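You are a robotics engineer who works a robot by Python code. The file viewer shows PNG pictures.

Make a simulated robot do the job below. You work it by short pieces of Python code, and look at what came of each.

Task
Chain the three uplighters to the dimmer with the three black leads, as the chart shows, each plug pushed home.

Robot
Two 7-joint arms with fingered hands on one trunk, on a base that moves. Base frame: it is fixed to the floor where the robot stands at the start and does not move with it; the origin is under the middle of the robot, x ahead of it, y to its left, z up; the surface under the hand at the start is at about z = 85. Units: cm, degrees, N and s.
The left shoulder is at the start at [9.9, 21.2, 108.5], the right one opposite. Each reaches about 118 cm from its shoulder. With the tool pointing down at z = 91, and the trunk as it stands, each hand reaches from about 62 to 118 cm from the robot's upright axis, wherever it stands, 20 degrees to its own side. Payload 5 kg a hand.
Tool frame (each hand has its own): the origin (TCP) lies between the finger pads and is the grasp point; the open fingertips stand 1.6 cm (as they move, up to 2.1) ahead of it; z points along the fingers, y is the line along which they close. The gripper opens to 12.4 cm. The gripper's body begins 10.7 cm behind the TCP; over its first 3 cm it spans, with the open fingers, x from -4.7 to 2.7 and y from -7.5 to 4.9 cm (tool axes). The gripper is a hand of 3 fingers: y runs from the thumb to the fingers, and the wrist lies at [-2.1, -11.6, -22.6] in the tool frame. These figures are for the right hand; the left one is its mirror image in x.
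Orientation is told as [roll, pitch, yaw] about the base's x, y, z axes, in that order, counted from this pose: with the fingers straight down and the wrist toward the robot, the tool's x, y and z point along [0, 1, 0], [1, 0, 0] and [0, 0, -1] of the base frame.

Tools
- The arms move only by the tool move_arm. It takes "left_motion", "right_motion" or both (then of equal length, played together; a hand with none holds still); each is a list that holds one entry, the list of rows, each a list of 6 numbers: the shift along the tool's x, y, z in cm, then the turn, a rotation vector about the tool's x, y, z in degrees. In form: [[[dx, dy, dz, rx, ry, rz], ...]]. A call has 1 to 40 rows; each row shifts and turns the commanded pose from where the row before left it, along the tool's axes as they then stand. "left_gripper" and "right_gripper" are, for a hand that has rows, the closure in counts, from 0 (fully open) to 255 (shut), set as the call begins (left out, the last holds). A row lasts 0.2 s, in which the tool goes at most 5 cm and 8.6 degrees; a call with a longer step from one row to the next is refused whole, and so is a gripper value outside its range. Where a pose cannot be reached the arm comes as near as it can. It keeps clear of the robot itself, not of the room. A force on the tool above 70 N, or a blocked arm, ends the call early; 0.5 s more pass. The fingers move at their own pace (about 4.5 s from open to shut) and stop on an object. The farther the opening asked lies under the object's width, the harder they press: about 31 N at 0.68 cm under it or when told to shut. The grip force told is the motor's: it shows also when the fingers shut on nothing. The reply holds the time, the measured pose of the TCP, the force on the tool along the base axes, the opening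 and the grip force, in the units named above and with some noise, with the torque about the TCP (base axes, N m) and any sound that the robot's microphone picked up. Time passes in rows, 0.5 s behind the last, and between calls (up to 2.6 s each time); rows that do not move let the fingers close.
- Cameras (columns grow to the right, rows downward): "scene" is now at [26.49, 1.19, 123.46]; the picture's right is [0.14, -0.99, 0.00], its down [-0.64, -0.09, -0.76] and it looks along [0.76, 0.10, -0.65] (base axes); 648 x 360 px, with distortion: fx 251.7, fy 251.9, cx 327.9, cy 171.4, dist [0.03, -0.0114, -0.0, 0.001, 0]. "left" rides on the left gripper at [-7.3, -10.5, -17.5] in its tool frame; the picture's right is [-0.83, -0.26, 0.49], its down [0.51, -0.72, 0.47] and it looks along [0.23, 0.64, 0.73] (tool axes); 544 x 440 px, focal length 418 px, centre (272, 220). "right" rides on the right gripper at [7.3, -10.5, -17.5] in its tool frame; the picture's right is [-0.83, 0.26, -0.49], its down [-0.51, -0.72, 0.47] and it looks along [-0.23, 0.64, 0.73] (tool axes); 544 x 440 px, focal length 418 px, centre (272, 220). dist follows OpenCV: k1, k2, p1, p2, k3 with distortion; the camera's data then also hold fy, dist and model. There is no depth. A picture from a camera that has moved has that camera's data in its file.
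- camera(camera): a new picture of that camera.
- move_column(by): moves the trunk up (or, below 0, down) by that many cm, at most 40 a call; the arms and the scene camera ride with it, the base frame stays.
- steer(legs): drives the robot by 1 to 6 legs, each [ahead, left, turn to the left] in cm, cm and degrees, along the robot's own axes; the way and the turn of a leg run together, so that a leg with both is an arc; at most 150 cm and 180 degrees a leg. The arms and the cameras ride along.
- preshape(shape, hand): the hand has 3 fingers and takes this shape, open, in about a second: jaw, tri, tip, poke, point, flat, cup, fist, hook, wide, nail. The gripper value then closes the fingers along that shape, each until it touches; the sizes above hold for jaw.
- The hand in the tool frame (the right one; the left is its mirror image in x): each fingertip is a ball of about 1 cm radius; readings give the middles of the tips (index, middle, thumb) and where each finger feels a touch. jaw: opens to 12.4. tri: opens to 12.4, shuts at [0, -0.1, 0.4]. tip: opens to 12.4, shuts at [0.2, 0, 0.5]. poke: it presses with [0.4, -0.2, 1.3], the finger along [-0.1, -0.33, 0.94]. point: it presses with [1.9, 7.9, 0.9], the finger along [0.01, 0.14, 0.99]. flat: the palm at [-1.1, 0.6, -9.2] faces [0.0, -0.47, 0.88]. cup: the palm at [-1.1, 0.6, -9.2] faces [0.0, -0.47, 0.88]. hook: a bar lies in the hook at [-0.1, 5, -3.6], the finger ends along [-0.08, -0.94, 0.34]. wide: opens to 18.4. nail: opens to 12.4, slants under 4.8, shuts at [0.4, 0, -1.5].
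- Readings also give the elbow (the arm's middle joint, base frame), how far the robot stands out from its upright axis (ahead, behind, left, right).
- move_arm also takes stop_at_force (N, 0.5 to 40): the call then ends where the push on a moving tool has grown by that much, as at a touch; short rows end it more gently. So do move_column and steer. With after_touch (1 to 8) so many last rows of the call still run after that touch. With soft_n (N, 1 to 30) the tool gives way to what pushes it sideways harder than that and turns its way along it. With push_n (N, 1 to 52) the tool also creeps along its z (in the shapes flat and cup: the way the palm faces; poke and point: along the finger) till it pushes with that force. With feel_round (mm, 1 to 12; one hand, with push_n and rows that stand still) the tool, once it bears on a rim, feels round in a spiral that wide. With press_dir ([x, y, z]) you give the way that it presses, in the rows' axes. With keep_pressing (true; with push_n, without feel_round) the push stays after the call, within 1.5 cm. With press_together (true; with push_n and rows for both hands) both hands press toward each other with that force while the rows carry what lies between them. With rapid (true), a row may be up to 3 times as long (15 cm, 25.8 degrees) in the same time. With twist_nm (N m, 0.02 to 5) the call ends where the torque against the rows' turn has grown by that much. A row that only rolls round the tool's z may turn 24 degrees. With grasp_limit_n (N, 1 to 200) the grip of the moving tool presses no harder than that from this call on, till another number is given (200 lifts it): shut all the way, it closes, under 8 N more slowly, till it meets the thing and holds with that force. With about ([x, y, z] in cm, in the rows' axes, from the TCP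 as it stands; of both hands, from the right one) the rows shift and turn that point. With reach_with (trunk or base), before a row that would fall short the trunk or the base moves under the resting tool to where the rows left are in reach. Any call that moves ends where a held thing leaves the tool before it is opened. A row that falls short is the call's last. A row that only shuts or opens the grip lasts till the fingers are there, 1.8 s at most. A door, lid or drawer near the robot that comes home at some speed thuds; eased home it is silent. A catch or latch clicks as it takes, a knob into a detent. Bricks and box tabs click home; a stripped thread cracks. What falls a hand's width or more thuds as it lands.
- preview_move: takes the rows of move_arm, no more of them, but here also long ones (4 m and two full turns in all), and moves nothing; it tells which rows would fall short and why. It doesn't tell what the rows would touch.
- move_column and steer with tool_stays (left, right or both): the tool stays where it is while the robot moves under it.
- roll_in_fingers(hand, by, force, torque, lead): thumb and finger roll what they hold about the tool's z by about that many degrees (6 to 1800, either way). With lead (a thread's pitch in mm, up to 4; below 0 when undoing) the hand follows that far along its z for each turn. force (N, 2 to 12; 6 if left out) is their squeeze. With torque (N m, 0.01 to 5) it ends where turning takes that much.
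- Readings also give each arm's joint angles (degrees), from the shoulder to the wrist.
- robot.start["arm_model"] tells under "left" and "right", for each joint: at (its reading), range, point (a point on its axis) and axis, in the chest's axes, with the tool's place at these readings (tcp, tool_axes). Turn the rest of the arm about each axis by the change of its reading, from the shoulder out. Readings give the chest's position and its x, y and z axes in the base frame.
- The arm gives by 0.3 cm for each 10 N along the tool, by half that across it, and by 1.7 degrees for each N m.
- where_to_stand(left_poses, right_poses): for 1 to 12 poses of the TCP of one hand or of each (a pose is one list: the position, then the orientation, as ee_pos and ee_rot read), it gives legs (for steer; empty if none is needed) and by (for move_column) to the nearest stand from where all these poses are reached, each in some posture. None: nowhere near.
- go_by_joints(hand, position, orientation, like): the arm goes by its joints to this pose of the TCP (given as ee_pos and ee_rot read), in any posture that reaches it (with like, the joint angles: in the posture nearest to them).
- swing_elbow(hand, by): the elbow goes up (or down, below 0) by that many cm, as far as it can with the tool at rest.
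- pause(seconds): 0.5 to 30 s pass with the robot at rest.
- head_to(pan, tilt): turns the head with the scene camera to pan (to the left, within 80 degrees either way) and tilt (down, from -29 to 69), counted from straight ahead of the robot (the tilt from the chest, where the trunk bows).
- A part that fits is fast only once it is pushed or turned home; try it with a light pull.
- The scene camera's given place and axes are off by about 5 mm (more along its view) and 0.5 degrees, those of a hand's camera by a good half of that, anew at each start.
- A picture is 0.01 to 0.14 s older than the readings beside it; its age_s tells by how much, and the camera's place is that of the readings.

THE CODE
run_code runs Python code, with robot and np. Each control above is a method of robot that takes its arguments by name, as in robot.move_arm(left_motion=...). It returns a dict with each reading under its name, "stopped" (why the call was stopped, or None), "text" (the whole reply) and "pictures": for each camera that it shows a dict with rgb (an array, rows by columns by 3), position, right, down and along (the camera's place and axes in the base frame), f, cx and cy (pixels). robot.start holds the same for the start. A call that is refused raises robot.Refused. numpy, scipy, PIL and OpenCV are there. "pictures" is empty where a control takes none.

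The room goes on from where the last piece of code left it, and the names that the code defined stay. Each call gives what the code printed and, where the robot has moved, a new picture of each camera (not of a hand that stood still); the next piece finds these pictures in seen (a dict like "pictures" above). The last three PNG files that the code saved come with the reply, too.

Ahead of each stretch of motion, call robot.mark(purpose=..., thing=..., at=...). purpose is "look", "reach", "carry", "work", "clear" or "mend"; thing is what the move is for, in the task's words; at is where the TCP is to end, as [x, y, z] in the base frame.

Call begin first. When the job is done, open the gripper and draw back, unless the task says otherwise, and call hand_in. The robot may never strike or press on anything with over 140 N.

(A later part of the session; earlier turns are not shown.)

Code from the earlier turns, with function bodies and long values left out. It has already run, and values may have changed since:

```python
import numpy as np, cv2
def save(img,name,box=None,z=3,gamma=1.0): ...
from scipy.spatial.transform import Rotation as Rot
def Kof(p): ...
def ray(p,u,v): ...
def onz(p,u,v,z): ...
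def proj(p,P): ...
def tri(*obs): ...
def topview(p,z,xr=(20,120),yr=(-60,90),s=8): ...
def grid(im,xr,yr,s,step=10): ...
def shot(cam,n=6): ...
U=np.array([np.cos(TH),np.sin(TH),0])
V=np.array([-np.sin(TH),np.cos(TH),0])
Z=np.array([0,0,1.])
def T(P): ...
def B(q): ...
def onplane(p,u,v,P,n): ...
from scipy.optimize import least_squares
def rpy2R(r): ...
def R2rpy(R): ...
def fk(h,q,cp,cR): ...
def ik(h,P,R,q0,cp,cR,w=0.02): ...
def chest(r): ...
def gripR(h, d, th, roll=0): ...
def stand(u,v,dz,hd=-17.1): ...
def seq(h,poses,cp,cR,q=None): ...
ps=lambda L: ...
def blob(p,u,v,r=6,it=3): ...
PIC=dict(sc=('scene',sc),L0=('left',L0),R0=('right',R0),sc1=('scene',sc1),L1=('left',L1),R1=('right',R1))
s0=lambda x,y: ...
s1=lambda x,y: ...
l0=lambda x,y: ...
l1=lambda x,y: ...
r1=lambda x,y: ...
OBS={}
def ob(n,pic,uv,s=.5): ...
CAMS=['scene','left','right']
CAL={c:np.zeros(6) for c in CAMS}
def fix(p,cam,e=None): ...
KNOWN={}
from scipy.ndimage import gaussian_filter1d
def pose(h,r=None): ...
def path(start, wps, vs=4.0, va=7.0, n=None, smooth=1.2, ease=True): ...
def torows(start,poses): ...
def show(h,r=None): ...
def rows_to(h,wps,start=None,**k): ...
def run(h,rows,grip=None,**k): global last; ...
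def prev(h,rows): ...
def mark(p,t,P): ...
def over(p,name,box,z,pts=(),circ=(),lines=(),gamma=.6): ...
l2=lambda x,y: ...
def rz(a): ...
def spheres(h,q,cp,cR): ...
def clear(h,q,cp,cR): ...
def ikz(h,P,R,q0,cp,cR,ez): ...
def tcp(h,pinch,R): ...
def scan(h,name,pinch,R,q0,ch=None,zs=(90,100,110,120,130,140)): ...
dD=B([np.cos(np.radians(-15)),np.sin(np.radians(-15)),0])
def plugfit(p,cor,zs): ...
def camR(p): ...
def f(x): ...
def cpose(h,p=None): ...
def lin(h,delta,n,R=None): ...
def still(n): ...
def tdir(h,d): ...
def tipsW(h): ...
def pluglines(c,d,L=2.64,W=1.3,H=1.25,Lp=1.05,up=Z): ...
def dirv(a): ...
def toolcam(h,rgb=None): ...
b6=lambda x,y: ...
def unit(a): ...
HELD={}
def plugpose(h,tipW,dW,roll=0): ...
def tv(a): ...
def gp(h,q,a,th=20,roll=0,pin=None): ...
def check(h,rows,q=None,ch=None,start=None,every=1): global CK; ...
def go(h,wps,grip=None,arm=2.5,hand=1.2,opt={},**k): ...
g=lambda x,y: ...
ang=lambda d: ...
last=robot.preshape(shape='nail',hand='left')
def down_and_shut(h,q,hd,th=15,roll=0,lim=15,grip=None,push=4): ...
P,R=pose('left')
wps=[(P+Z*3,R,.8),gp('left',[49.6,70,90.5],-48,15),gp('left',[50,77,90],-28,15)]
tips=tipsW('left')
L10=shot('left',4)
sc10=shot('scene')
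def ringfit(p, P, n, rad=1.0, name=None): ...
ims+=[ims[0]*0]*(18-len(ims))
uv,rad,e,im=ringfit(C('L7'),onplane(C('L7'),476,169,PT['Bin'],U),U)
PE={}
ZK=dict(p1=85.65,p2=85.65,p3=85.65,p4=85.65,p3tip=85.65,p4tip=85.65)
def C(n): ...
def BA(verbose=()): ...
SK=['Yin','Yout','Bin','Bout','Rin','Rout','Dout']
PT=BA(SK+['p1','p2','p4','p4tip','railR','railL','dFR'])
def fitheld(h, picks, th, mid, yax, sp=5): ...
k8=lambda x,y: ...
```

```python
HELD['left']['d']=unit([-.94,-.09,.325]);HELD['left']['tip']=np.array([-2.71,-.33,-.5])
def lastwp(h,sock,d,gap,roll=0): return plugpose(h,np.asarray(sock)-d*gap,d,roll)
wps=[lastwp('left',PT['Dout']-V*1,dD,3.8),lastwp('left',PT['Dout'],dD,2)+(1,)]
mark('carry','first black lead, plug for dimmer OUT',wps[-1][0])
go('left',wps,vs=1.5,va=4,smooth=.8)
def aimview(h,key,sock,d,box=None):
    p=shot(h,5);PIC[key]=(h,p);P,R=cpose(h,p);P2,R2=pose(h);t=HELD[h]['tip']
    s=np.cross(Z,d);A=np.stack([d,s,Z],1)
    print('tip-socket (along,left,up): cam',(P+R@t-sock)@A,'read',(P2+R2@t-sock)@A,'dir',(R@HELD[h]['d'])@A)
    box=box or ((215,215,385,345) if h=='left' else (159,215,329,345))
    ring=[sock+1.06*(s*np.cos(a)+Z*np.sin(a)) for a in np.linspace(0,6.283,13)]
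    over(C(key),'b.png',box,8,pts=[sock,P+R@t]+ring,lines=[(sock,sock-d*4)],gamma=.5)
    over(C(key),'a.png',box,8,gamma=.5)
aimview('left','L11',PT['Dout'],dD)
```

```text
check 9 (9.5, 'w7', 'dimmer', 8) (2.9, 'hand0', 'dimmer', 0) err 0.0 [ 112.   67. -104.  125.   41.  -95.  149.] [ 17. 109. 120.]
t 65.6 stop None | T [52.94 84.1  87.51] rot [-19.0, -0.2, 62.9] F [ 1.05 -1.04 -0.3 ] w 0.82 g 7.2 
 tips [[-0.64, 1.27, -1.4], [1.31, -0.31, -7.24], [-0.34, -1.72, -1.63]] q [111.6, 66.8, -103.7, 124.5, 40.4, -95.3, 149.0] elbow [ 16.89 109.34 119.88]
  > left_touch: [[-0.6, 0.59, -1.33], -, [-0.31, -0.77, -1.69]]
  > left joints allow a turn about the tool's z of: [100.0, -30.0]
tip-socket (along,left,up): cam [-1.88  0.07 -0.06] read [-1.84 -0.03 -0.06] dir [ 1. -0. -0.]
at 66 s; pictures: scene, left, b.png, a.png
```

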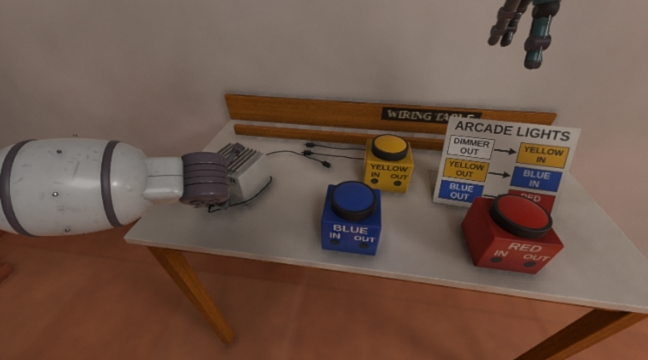

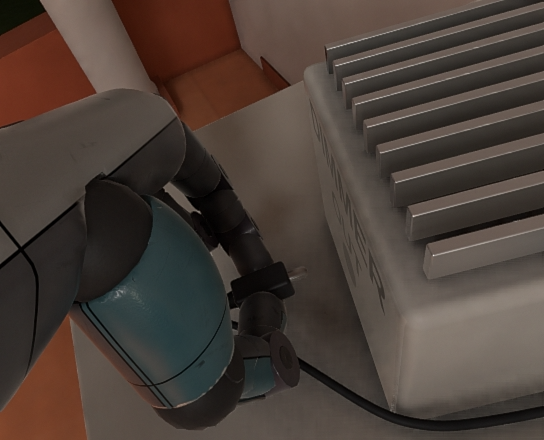

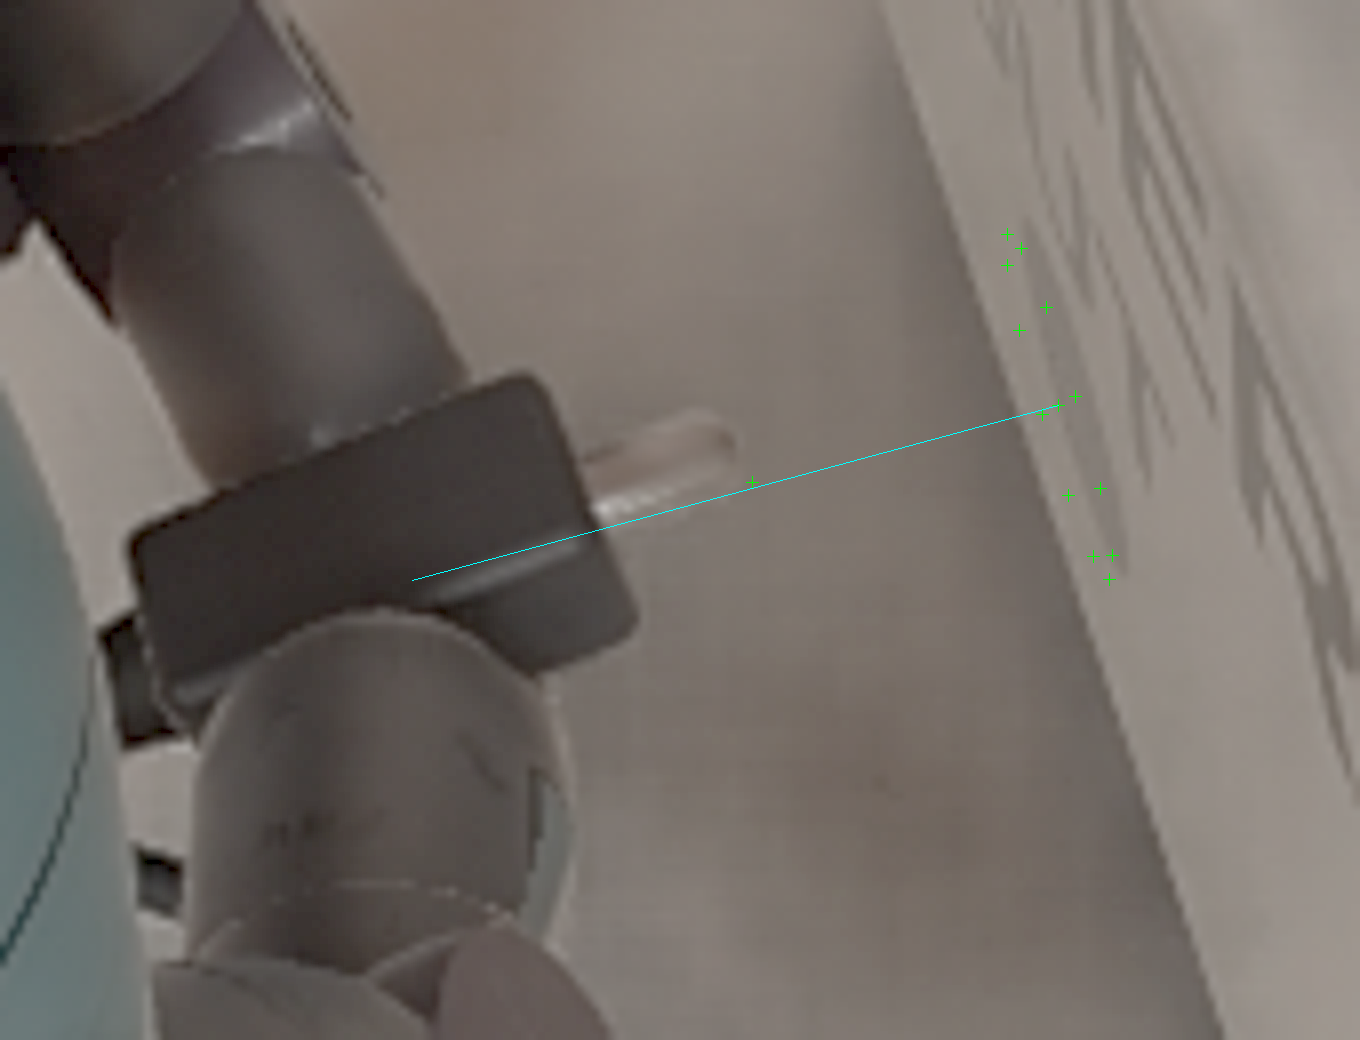

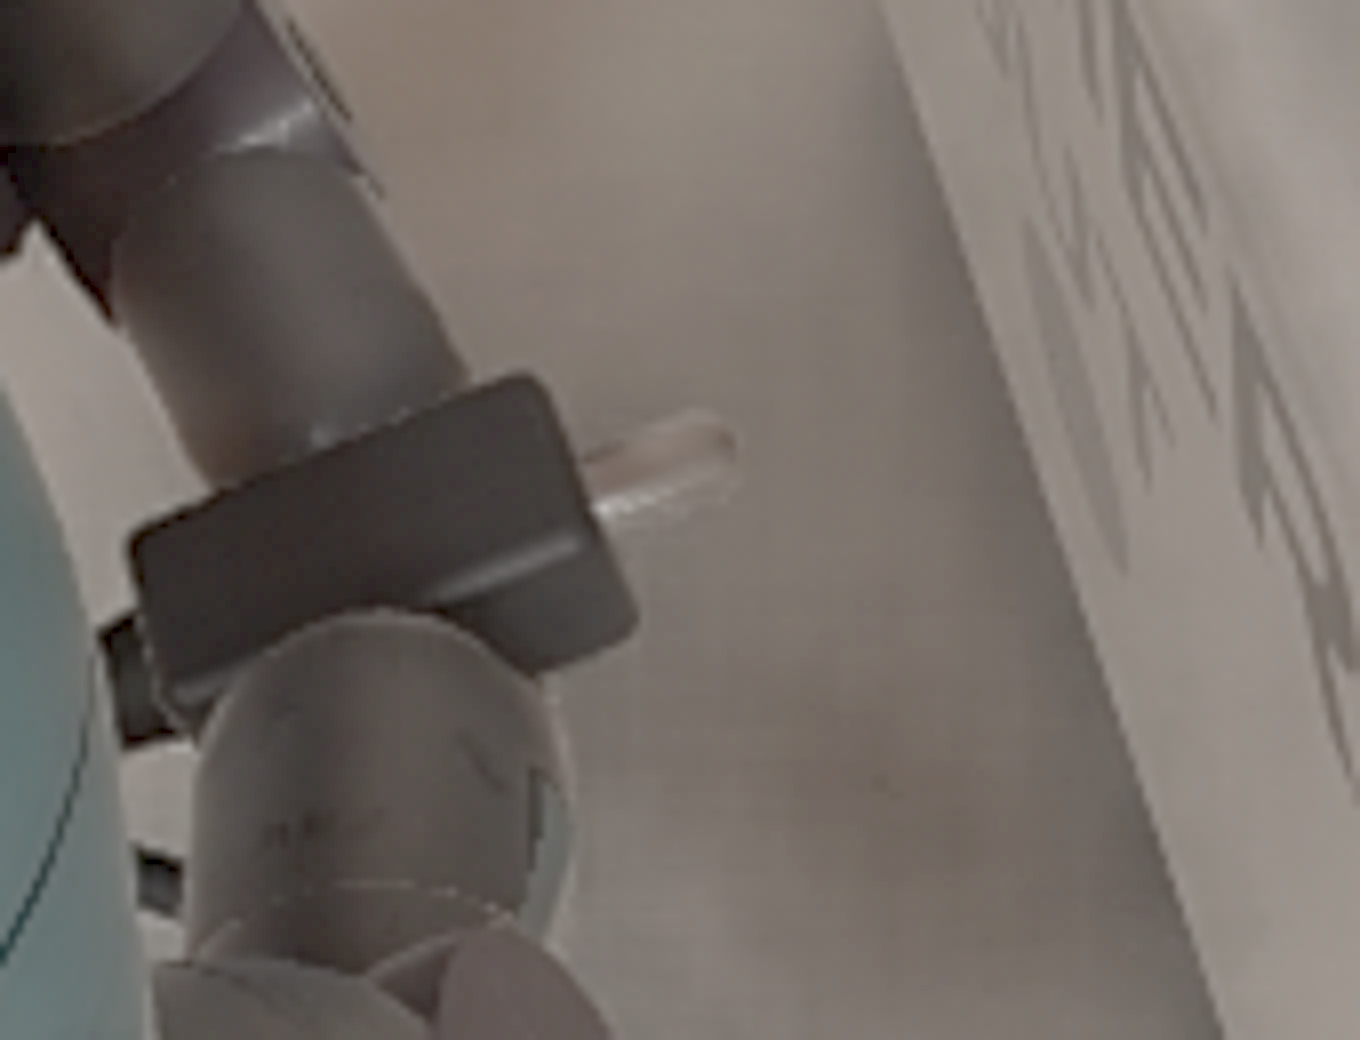

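```python
def fitheld(h,picks,th,mid,yax,sp=5,sy=2.):
    tc=toolcam(h);sx=-1 if h=='left' else 1;yax=unit(yax)
    d0=np.array([sx*np.cos(np.radians(th)),0,np.sin(np.radians(th))]);d0=unit(d0-yax*(d0@yax));u0=np.cross(d0,yax);u0*=-np.sign(u0[2])
    def ax(x):
        M=Rot.from_rotvec(np.radians(x[3]*d0+x[4]*yax+x[5]*u0)).as_matrix();return M@d0,M@yax,M@u0
    def f(x):
        d,y,u=ax(x);o=[]
        for k,uv in picks.items():
            P=x[:3]+d*(x[6]+x[8]) if k=='tip' else x[:3]+d*k[0]*x[6]+y*k[1]*x[7]+u*k[2]*x[7]
            o+=list((proj(tc,P)-uv)/(1.2 if k!='tip' and k[1:]==(-1,1) else .6))
        return np.r_[o,((x[:3]-mid)@y)/.06,x[3]/6,x[4]/sp,x[5]/sy,(x[6:]-[1.3,.64,1.])/.06]
    s=least_squares(f,np.r_[mid,0,0,0,1.3,.64,1.]);d,y,u=ax(s.x);tip=s.x[:3]+d*(s.x[6]+s.x[8])
    print('centre-mid (along,side,up)',np.array([(s.x[:3]-mid)@a for a in(d,y,u)]),'ang',s.x[3:6],'dims',s.x[6:],'d',d,'pitch',round(np.degrees(np.arcsin(d[2])),1),'tip',tip,'\n res',s.fun.round(1))
    HELD[h]=dict(tip=tip,d=d,u=u)
mid=np.array([-.43,-.1,-1.54]);yx=[-.3,2.85,.25]
fitheld('left',{(1,1,1):k8(592,348),(-1,1,1):k8(157,468),(1,-1,1):k8(634,522),(1,-1,-1):k8(663,622),'tip':k8(786,450)},15,mid,yx)
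a8=lambda x,y:(215+x/8,215+y/8)
fitheld('left',{(1,1,1):a8(538,362),(-1,1,1):a8(121,537),(1,-1,1):a8(604,530),(1,-1,-1):a8(646,629),(-1,-1,1):a8(165,707),'tip':a8(742,449)},8,mid,yx,sp=10)
def sockfrom(key,sock,uv):
    o,d=ray(C(key),*uv);return o+d*((sock-o)@d)
sk=sockfrom('L11',PT['Dout'],a8(1076,399));print(T(sk),T(PT['Dout']))
a,b=onz(C('L11'),*a8(880,0),85.2),onz(C('L11'),*a8(1226,1040),85.2);print('face',ang(a-b)-90)
a,b=onz(C('L6'),200+880/5,200+75/5,85.2),onz(C('L6'),200+1230/5,200+850/5,85.2);print('face',ang(a-b)-90)
```

```text
centre-mid (along,side,up) [ 0.12 -0.   -0.24] ang [1.97 3.51 1.04] dims [1.36 0.61 0.98] d [-0.94 -0.11  0.31] pitch 18.1 tip [-2.68 -0.37 -0.55] 
 res [-0.3  0.8  0.1 -0.5 -0.6  0.1  0.5  0.3  0.  -0.6 -0.1  0.3  0.7  0.5  0.9 -0.5 -0.3]
centre-mid (along,side,up) [ 0.17 -0.   -0.3 ] ang [3.73 4.16 4.45] dims [1.37 0.61 0.95] d [-0.98 -0.04  0.21] pitch 11.8 tip [-2.8  -0.2  -0.74] 
 res [ 0.3  1.3  0.4 -0.9 -1.3  0.9  0.6  0.4 -0.8 -0.  -0.1 -1.3 -0.   0.6  0.4  2.2  1.1 -0.4 -0.8]
[57.14 82.87 88.94] [57.03 82.9  88.92]
face -15.900000000000006
face -15.700000000000003
at 66 s; pictures: none, as the robot has not moved
```

```python
dD=tv(-15.6)
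HELD['left']['tip']=np.array([-2.8,-.22,-.78]);HELD['left']['d']=unit([-.97,-.06,.235])
def depth(h,sock,d):
    A=np.stack([d,np.cross(Z,d),Z],1);t=HELD[h]['tip'];o=[(P+R@t-sock)@A for P,R in(cpose(h),pose(h))]
    print('   tip-socket',o[0],o[1],'meanF',np.array(last.get(h+'_mean force',last[h+'_ft_force']))@A);return np.mean(o,0)
st=cpose('left',PIC['L11'][1]);w=lastwp('left',sk,dD,.35)
mark('work','first black lead, plug into dimmer OUT',w[0]+dD*1.35)
go('left',[w],start=st,n=4,ease=False,hand=0)
depth('left',sk,dD)
run('left',still(8),push_n=4,press_dir=tdir('left',dD))
depth('left',sk,dD)
aimview('left','L12',sk,dD)
```

```text
check 4 (7.4, 'w7', 'dimmer', 3) (1.2, 'hand0', 'dimmer', 3) err 0.0 [ 113.   64. -103.  121.   45.  -96.  143.] [ 19. 108. 120.]
t 66.8 stop None | T [54.41 83.55 87.55] rot [-14.0, 0.2, 60.7] F [-0.67 -0.21  0.3 ] w 0.82 g 7.0 
 tips [[-0.64, 1.27, -1.4], [1.31, -0.31, -7.24], [-0.34, -1.72, -1.63]] q [114.0, 64.1, -104.5, 120.7, 45.3, -95.3, 143.4] elbow [ 18.82 107.89 120.45]
  > left_touch: [[-0.49, 0.56, -1.41], -, [-0.35, -0.82, -1.63]]
  > left joints allow a turn about the tool's z of: [100.0, -40.0]
   tip-socket [-0.24 -0.18  0.06] [-0.28 -0.15  0.05] meanF [-0.59 -0.38  0.3 ]
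t 68.8 stop None | T [54.86 83.5  87.45] rot [-14.1, 0.2, 60.8] F [-3.34  2.01  0.7 ] w 0.77 g 14.7 
 tips [[-0.64, 1.27, -1.4], [1.31, -0.31, -7.24], [-0.22, -1.49, -1.85]] q [113.8, 63.7, -104.2, 120.0, 45.3, -95.2, 143.3] elbow [ 19.35 107.89 120.6 ]
  > left_mean force: [-0.89, 0.89, 0.34]
  > left_touch: [[-0.55, 0.7, -1.37], -, [-0.26, -0.69, -1.55]]
  > right_mean force: [0.11, 0.06, -0.25]
  > left joints allow a turn about the tool's z of: [100.0, -40.0]
   tip-socket [0.08 0.06 0.08] [ 0.17 -0.07 -0.05] meanF [-1.23  0.27  0.34]
tip-socket (along,left,up): cam [0.08 0.06 0.08] read [ 0.17 -0.07 -0.05] dir [1.   0.   0.01]
at 69 s; pictures: scene, left, b.png, a.png
```

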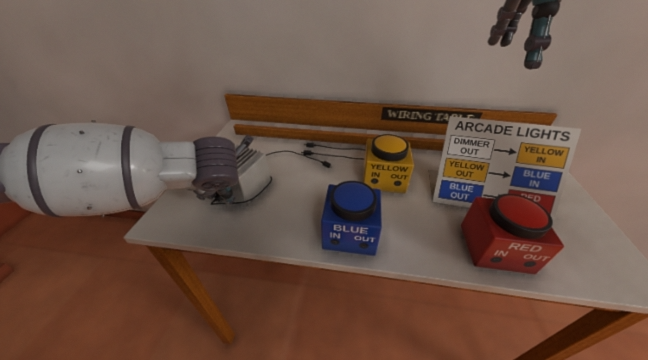

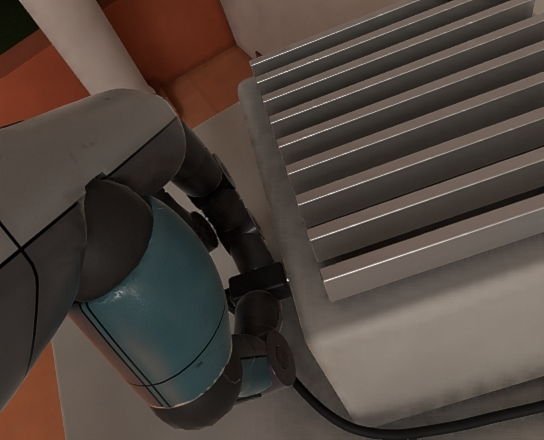

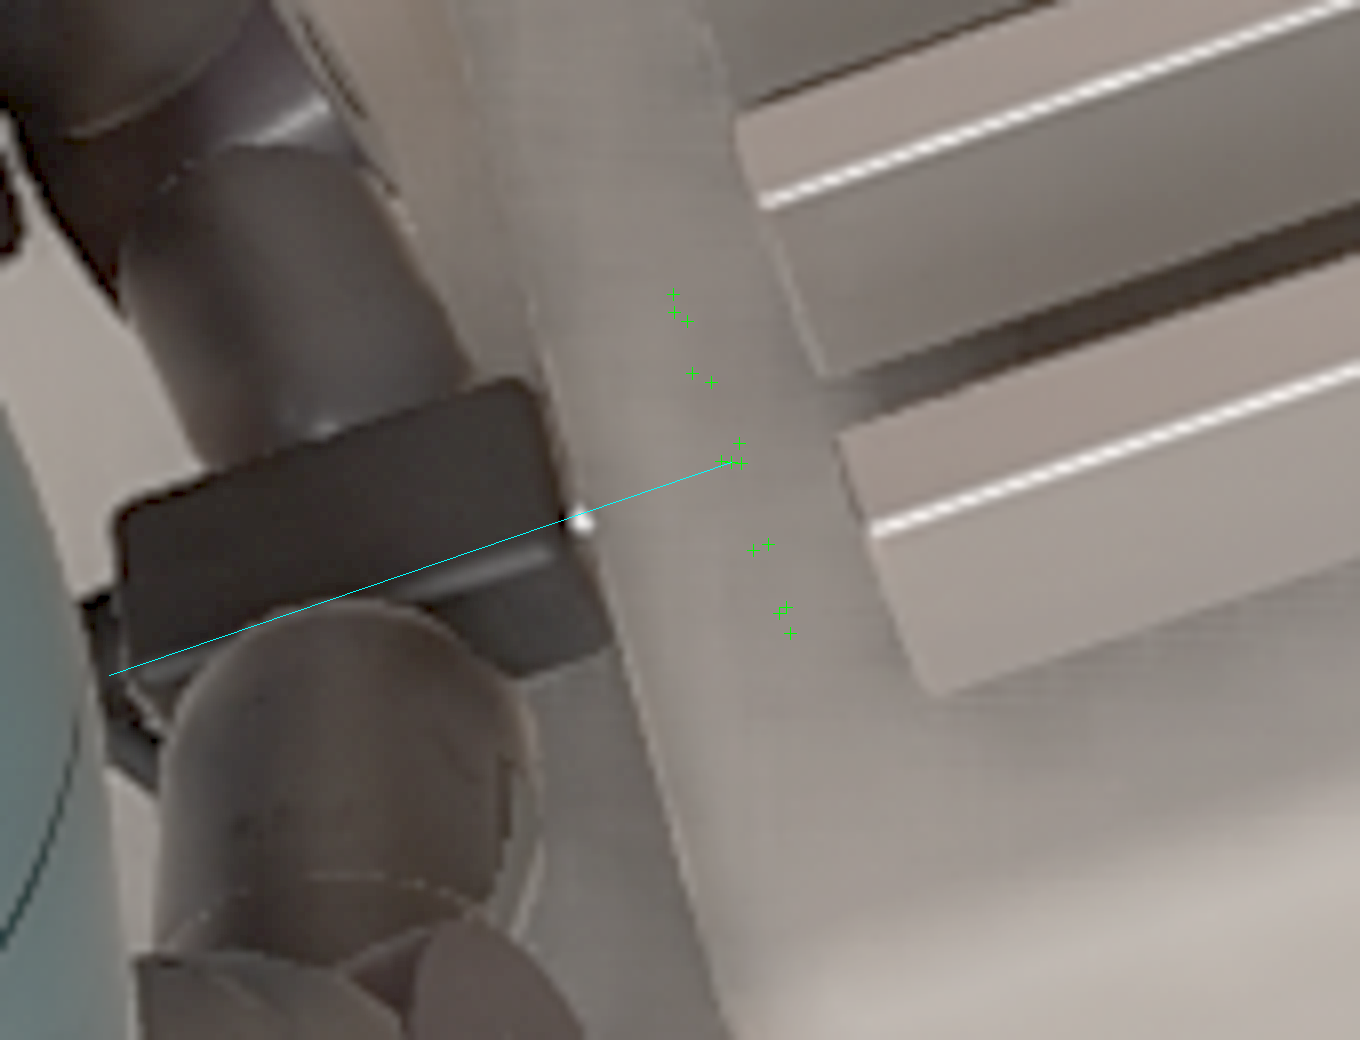

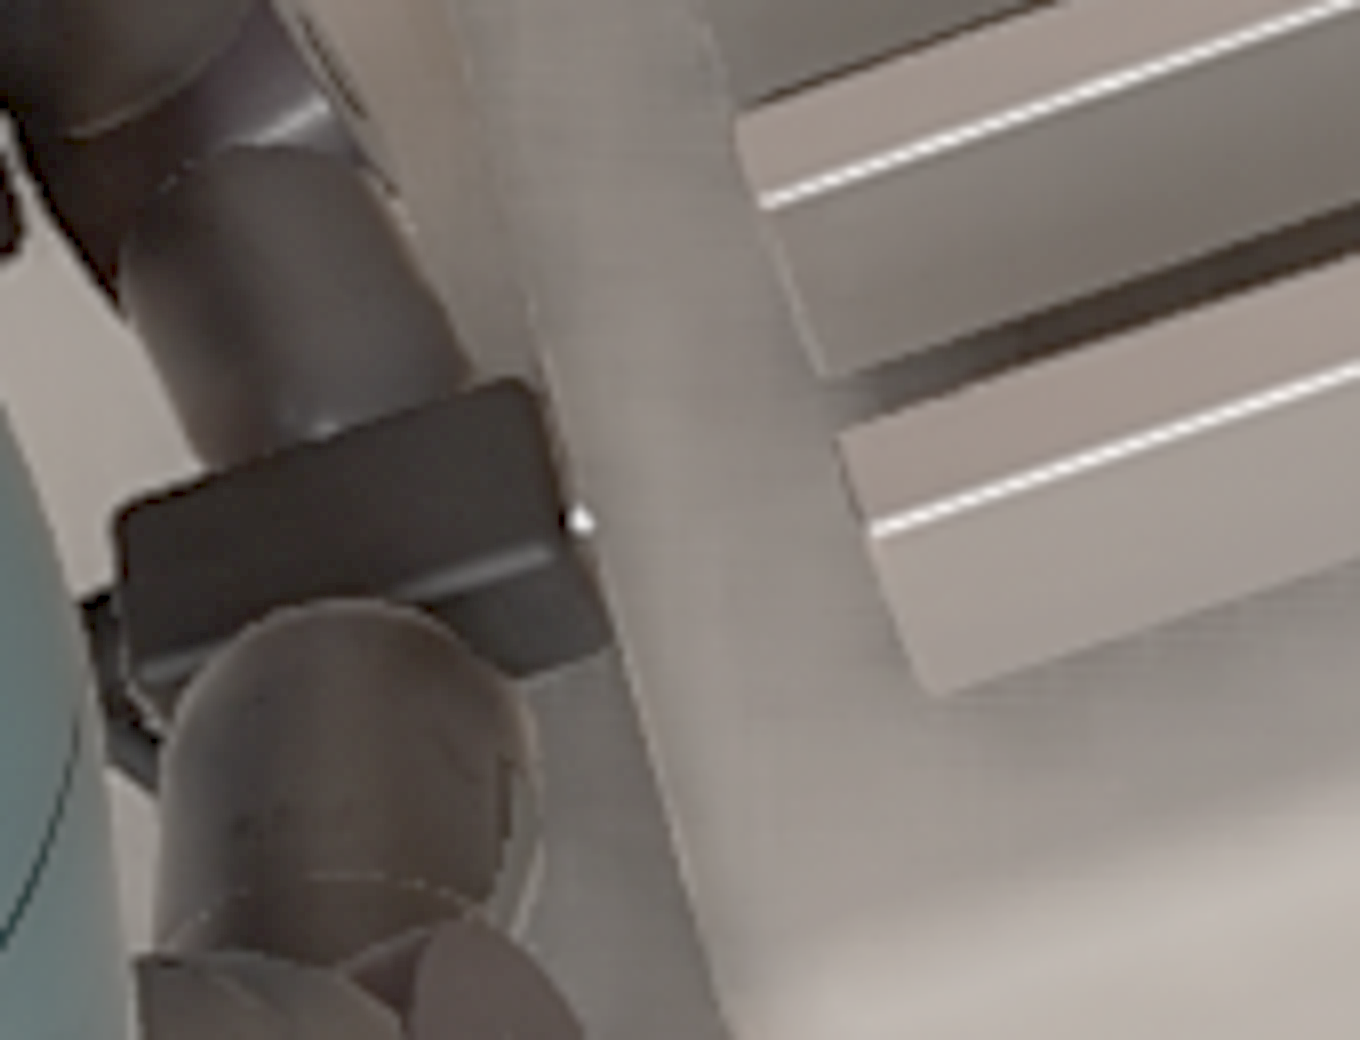

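```python
run('left',still(10),push_n=10,feel_round=4,press_dir=tdir('left',dD))
depth('left',sk,dD)
aimview('left','L13',sk,dD,box=(185,175,355,345))
```

```text
t 85.7 stop None | T [55.59 83.44 87.43] rot [-19.5, -0.6, 58.7] F [-5.65 -2.05 -0.3 ] w 0.77 g 15.1 
 tips [[-0.59, 1.18, -1.55], [1.31, -0.31, -7.24], [-0.15, -1.6, -1.69]] q [109.7, 65.8, -101.3, 121.9, 38.4, -92.3, 144.2] elbow [ 17.59 108.93 119.27]
  > left_mean force: [-4.22, 2.54, 0.15]
  > left_touch: [[-0.48, 0.52, -1.51], -, [-0.33, -0.85, -1.68]]
  > right_mean force: [-0.04, 0.04, -0.05]
  > left joints allow a turn about the tool's z of: [100.0, -40.0]
  > the left tool went since the first touch: [0.5, -0.06, -0.15]
   tip-socket [0.58 0.09 0.13] [ 0.74 -0.05  0.16] meanF [-4.92 -0.14  0.15]
tip-socket (along,left,up): cam [0.58 0.09 0.13] read [ 0.74 -0.05  0.16] dir [ 0.99 -0.04  0.1 ]
at 86 s; pictures: scene, left, b.png, a.png
```

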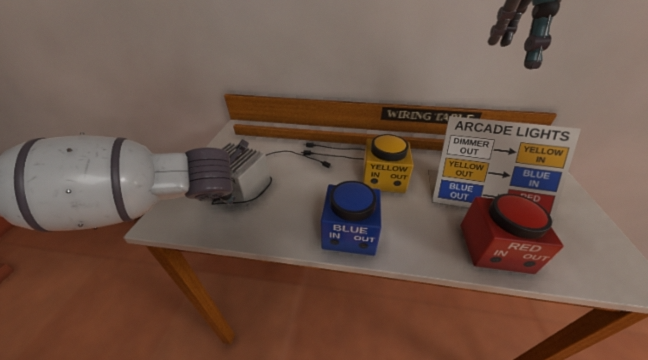

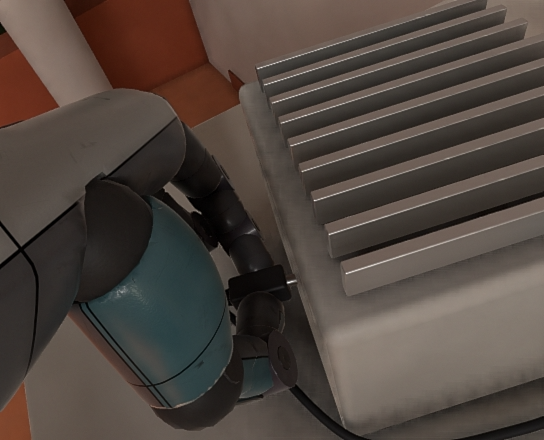

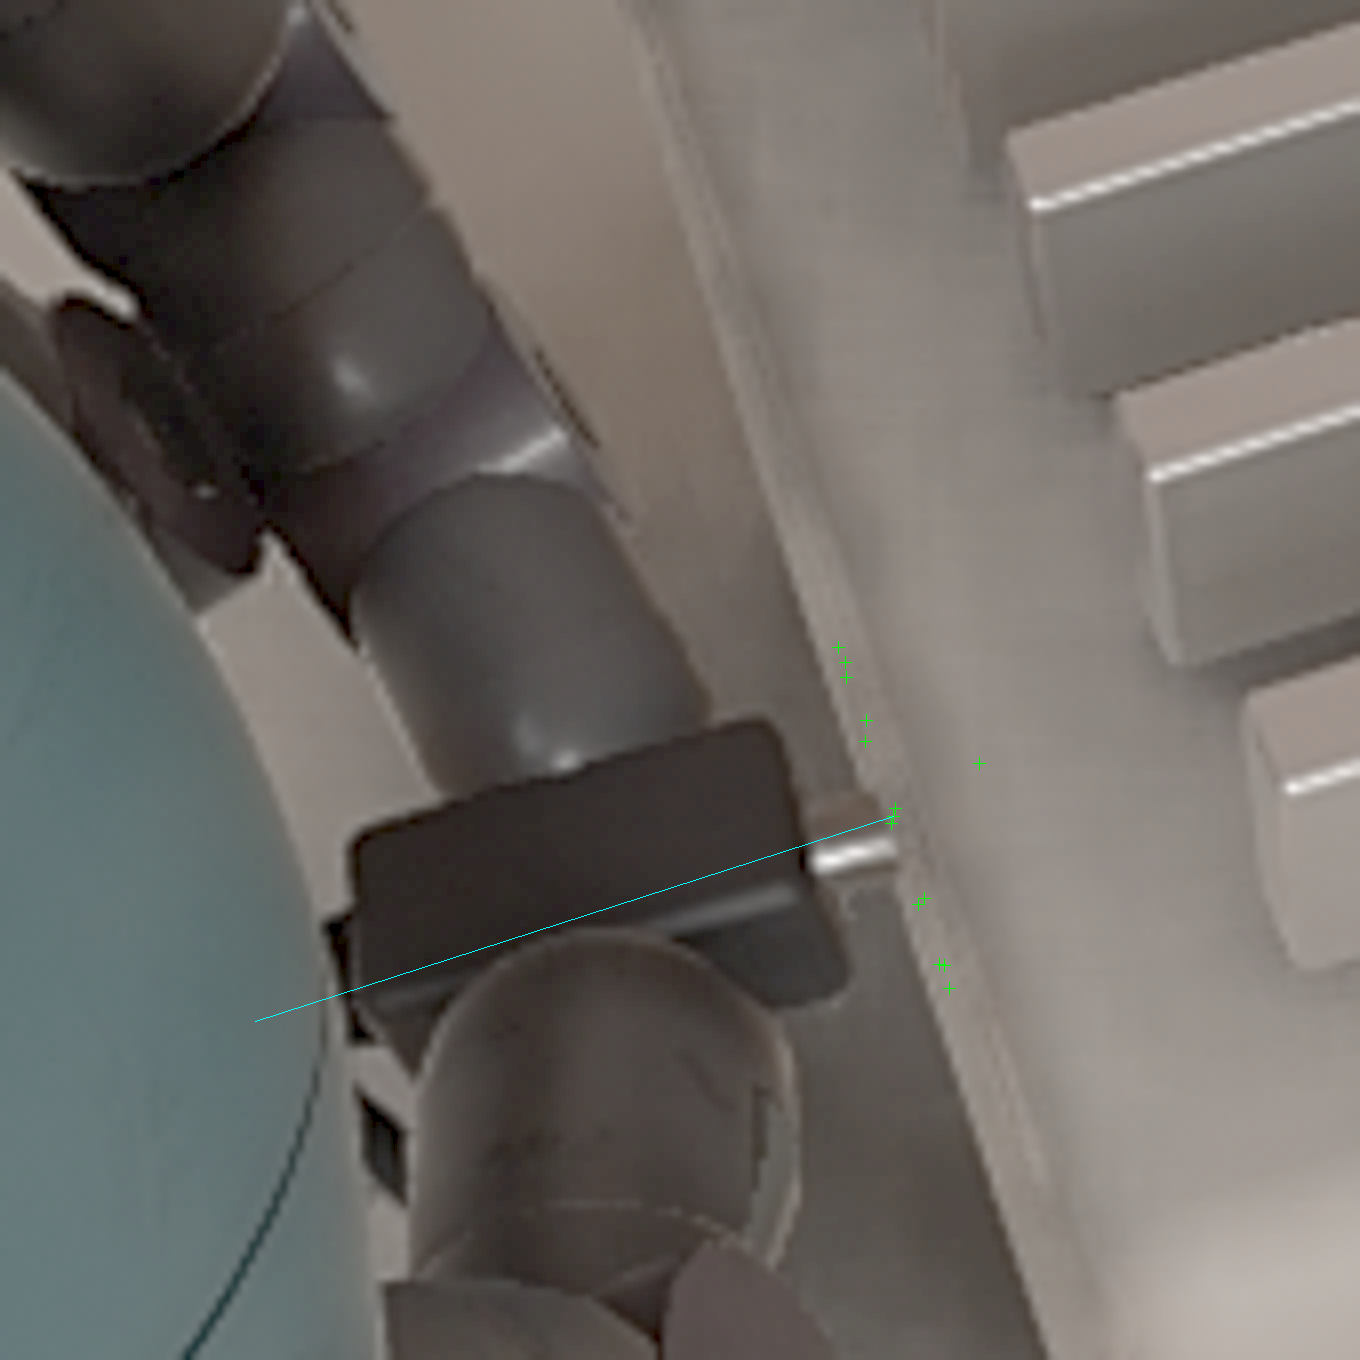

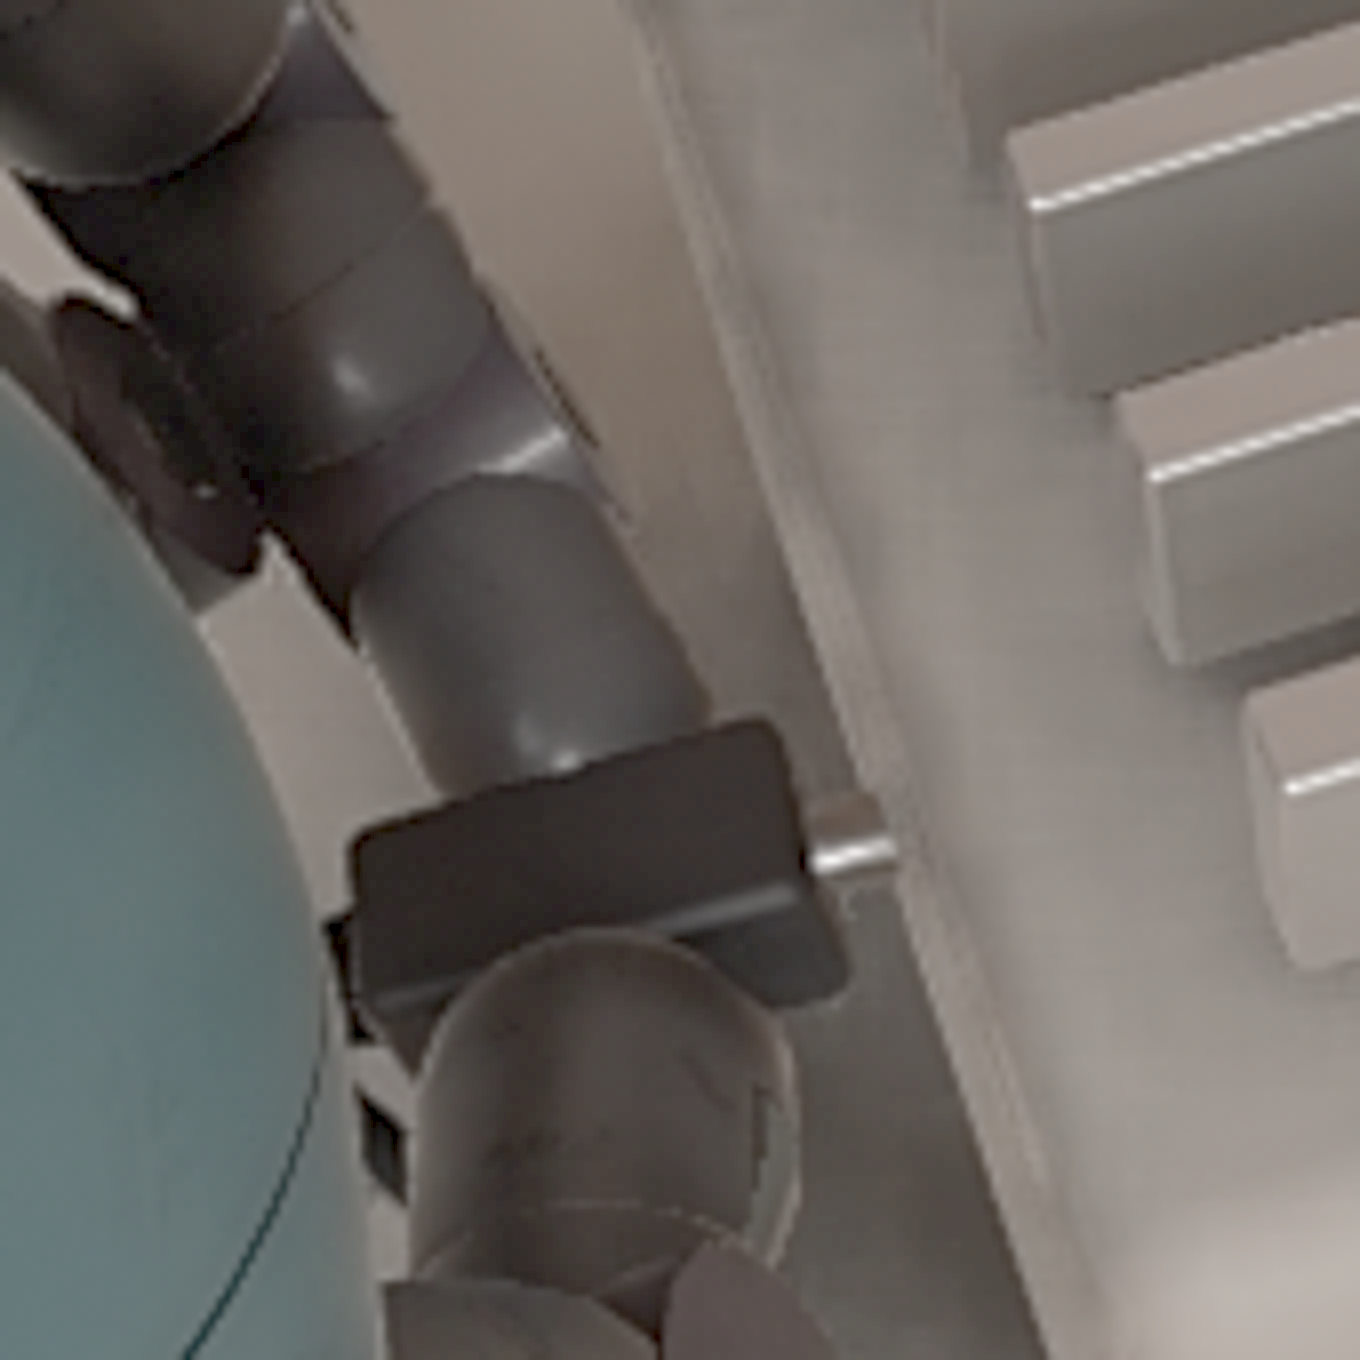

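```python
run('left',still(10),push_n=12,press_dir=tdir('left',dD))
depth('left',sk,dD)
aimview('left','L14',sk,dD,box=(185,175,355,345))
```

```text
t 87.9 stop None | T [55.58 83.58 87.39] rot [-19.6, -0.6, 58.8] F [-12.01   0.28  -0.8 ] w 0.85 g 15.1 
 tips [[-0.59, 1.18, -1.55], [1.31, -0.31, -7.24], [-0.13, -1.53, -1.71]] q [109.5, 65.7, -101.0, 121.6, 38.4, -92.3, 144.2] elbow [ 17.6  108.66 119.31]
  > left_mean force: [-10.26, 1.95, 0.34]
  > left_touch: [[-0.48, 0.54, -1.54], -, [-0.32, -0.82, -1.47]]
  > right_mean force: [0.08, 0.18, -0.13]
  > left joints allow a turn about the tool's z of: [100.0, -40.0]
   tip-socket [0.69 0.2  0.25] [0.69 0.08 0.13] meanF [-9.69 -3.9   0.34]
tip-socket (along,left,up): cam [0.69 0.2  0.25] read [0.69 0.08 0.13] dir [ 0.99 -0.04  0.1 ]
at 88 s; pictures: scene, b.png, a.png
```

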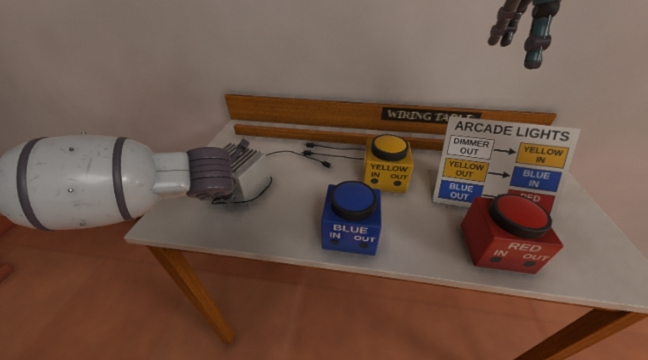

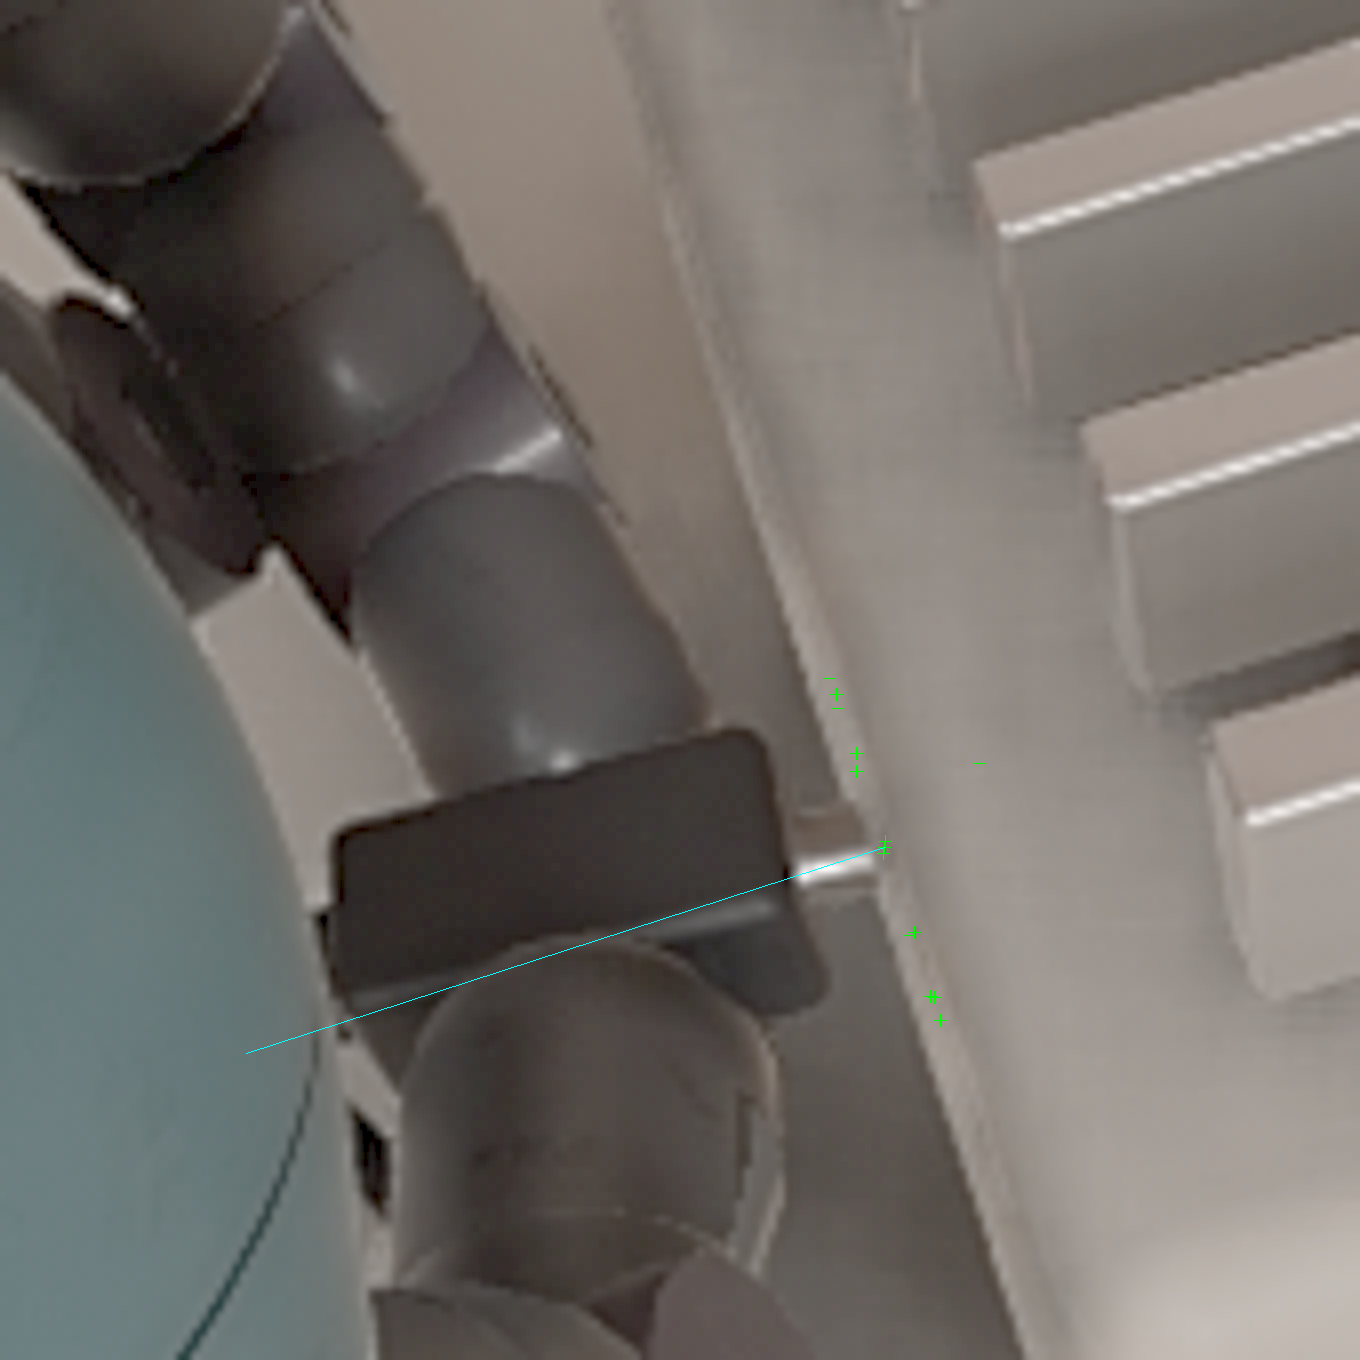

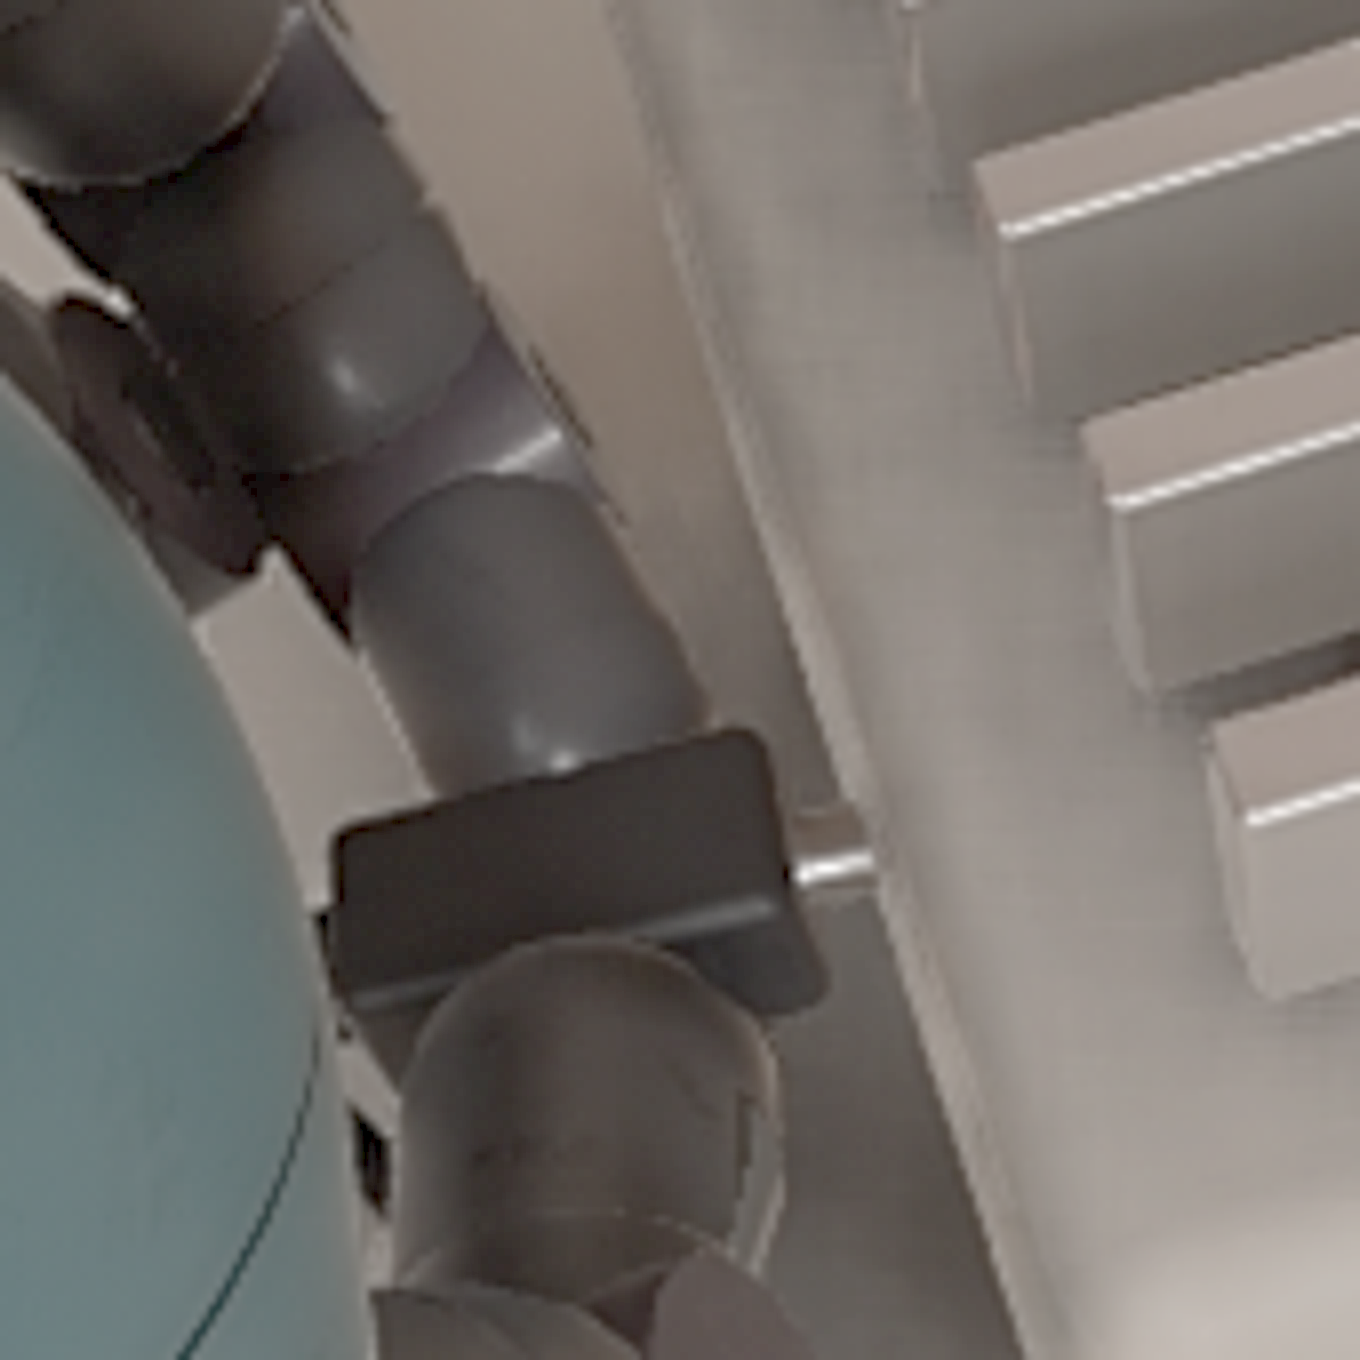

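```python
sD=np.cross(Z,dD)
run('left',lin('left',-sD*.28+Z*.07,4)+still(6),push_n=10,press_dir=tdir('left',dD))
depth('left',sk,dD)
aimview('left','L14',sk,dD,box=(205,235,335,335))
```

```text
t 90.1 stop None | T [55.46 83.52 87.44] rot [-19.6, -0.4, 58.9] F [-9.63  3.42  0.1 ] w 0.85 g 15.5 
 tips [[-0.62, 1.29, -1.37], [1.31, -0.31, -7.24], [-0.25, -1.56, -1.8]] q [109.5, 65.5, -100.9, 121.7, 38.5, -92.6, 144.3] elbow [ 17.71 108.43 119.11]
  > left_mean force: [-9.02, 5.79, -0.21]
  > left_touch: [[-0.51, 0.58, -1.52], -, [-0.31, -0.81, -1.59]]
  > right_mean force: [-0.06, 0.02, -0.13]
  > left joints allow a turn about the tool's z of: [100.0, -40.0]
   tip-socket [0.63 0.08 0.31] [0.59 0.01 0.18] meanF [-10.72  -0.    -0.21]
tip-socket (along,left,up): cam [0.63 0.08 0.31] read [0.59 0.01 0.18] dir [ 0.99 -0.03  0.1 ]
at 90 s; pictures: scene, b.png, a.png
```

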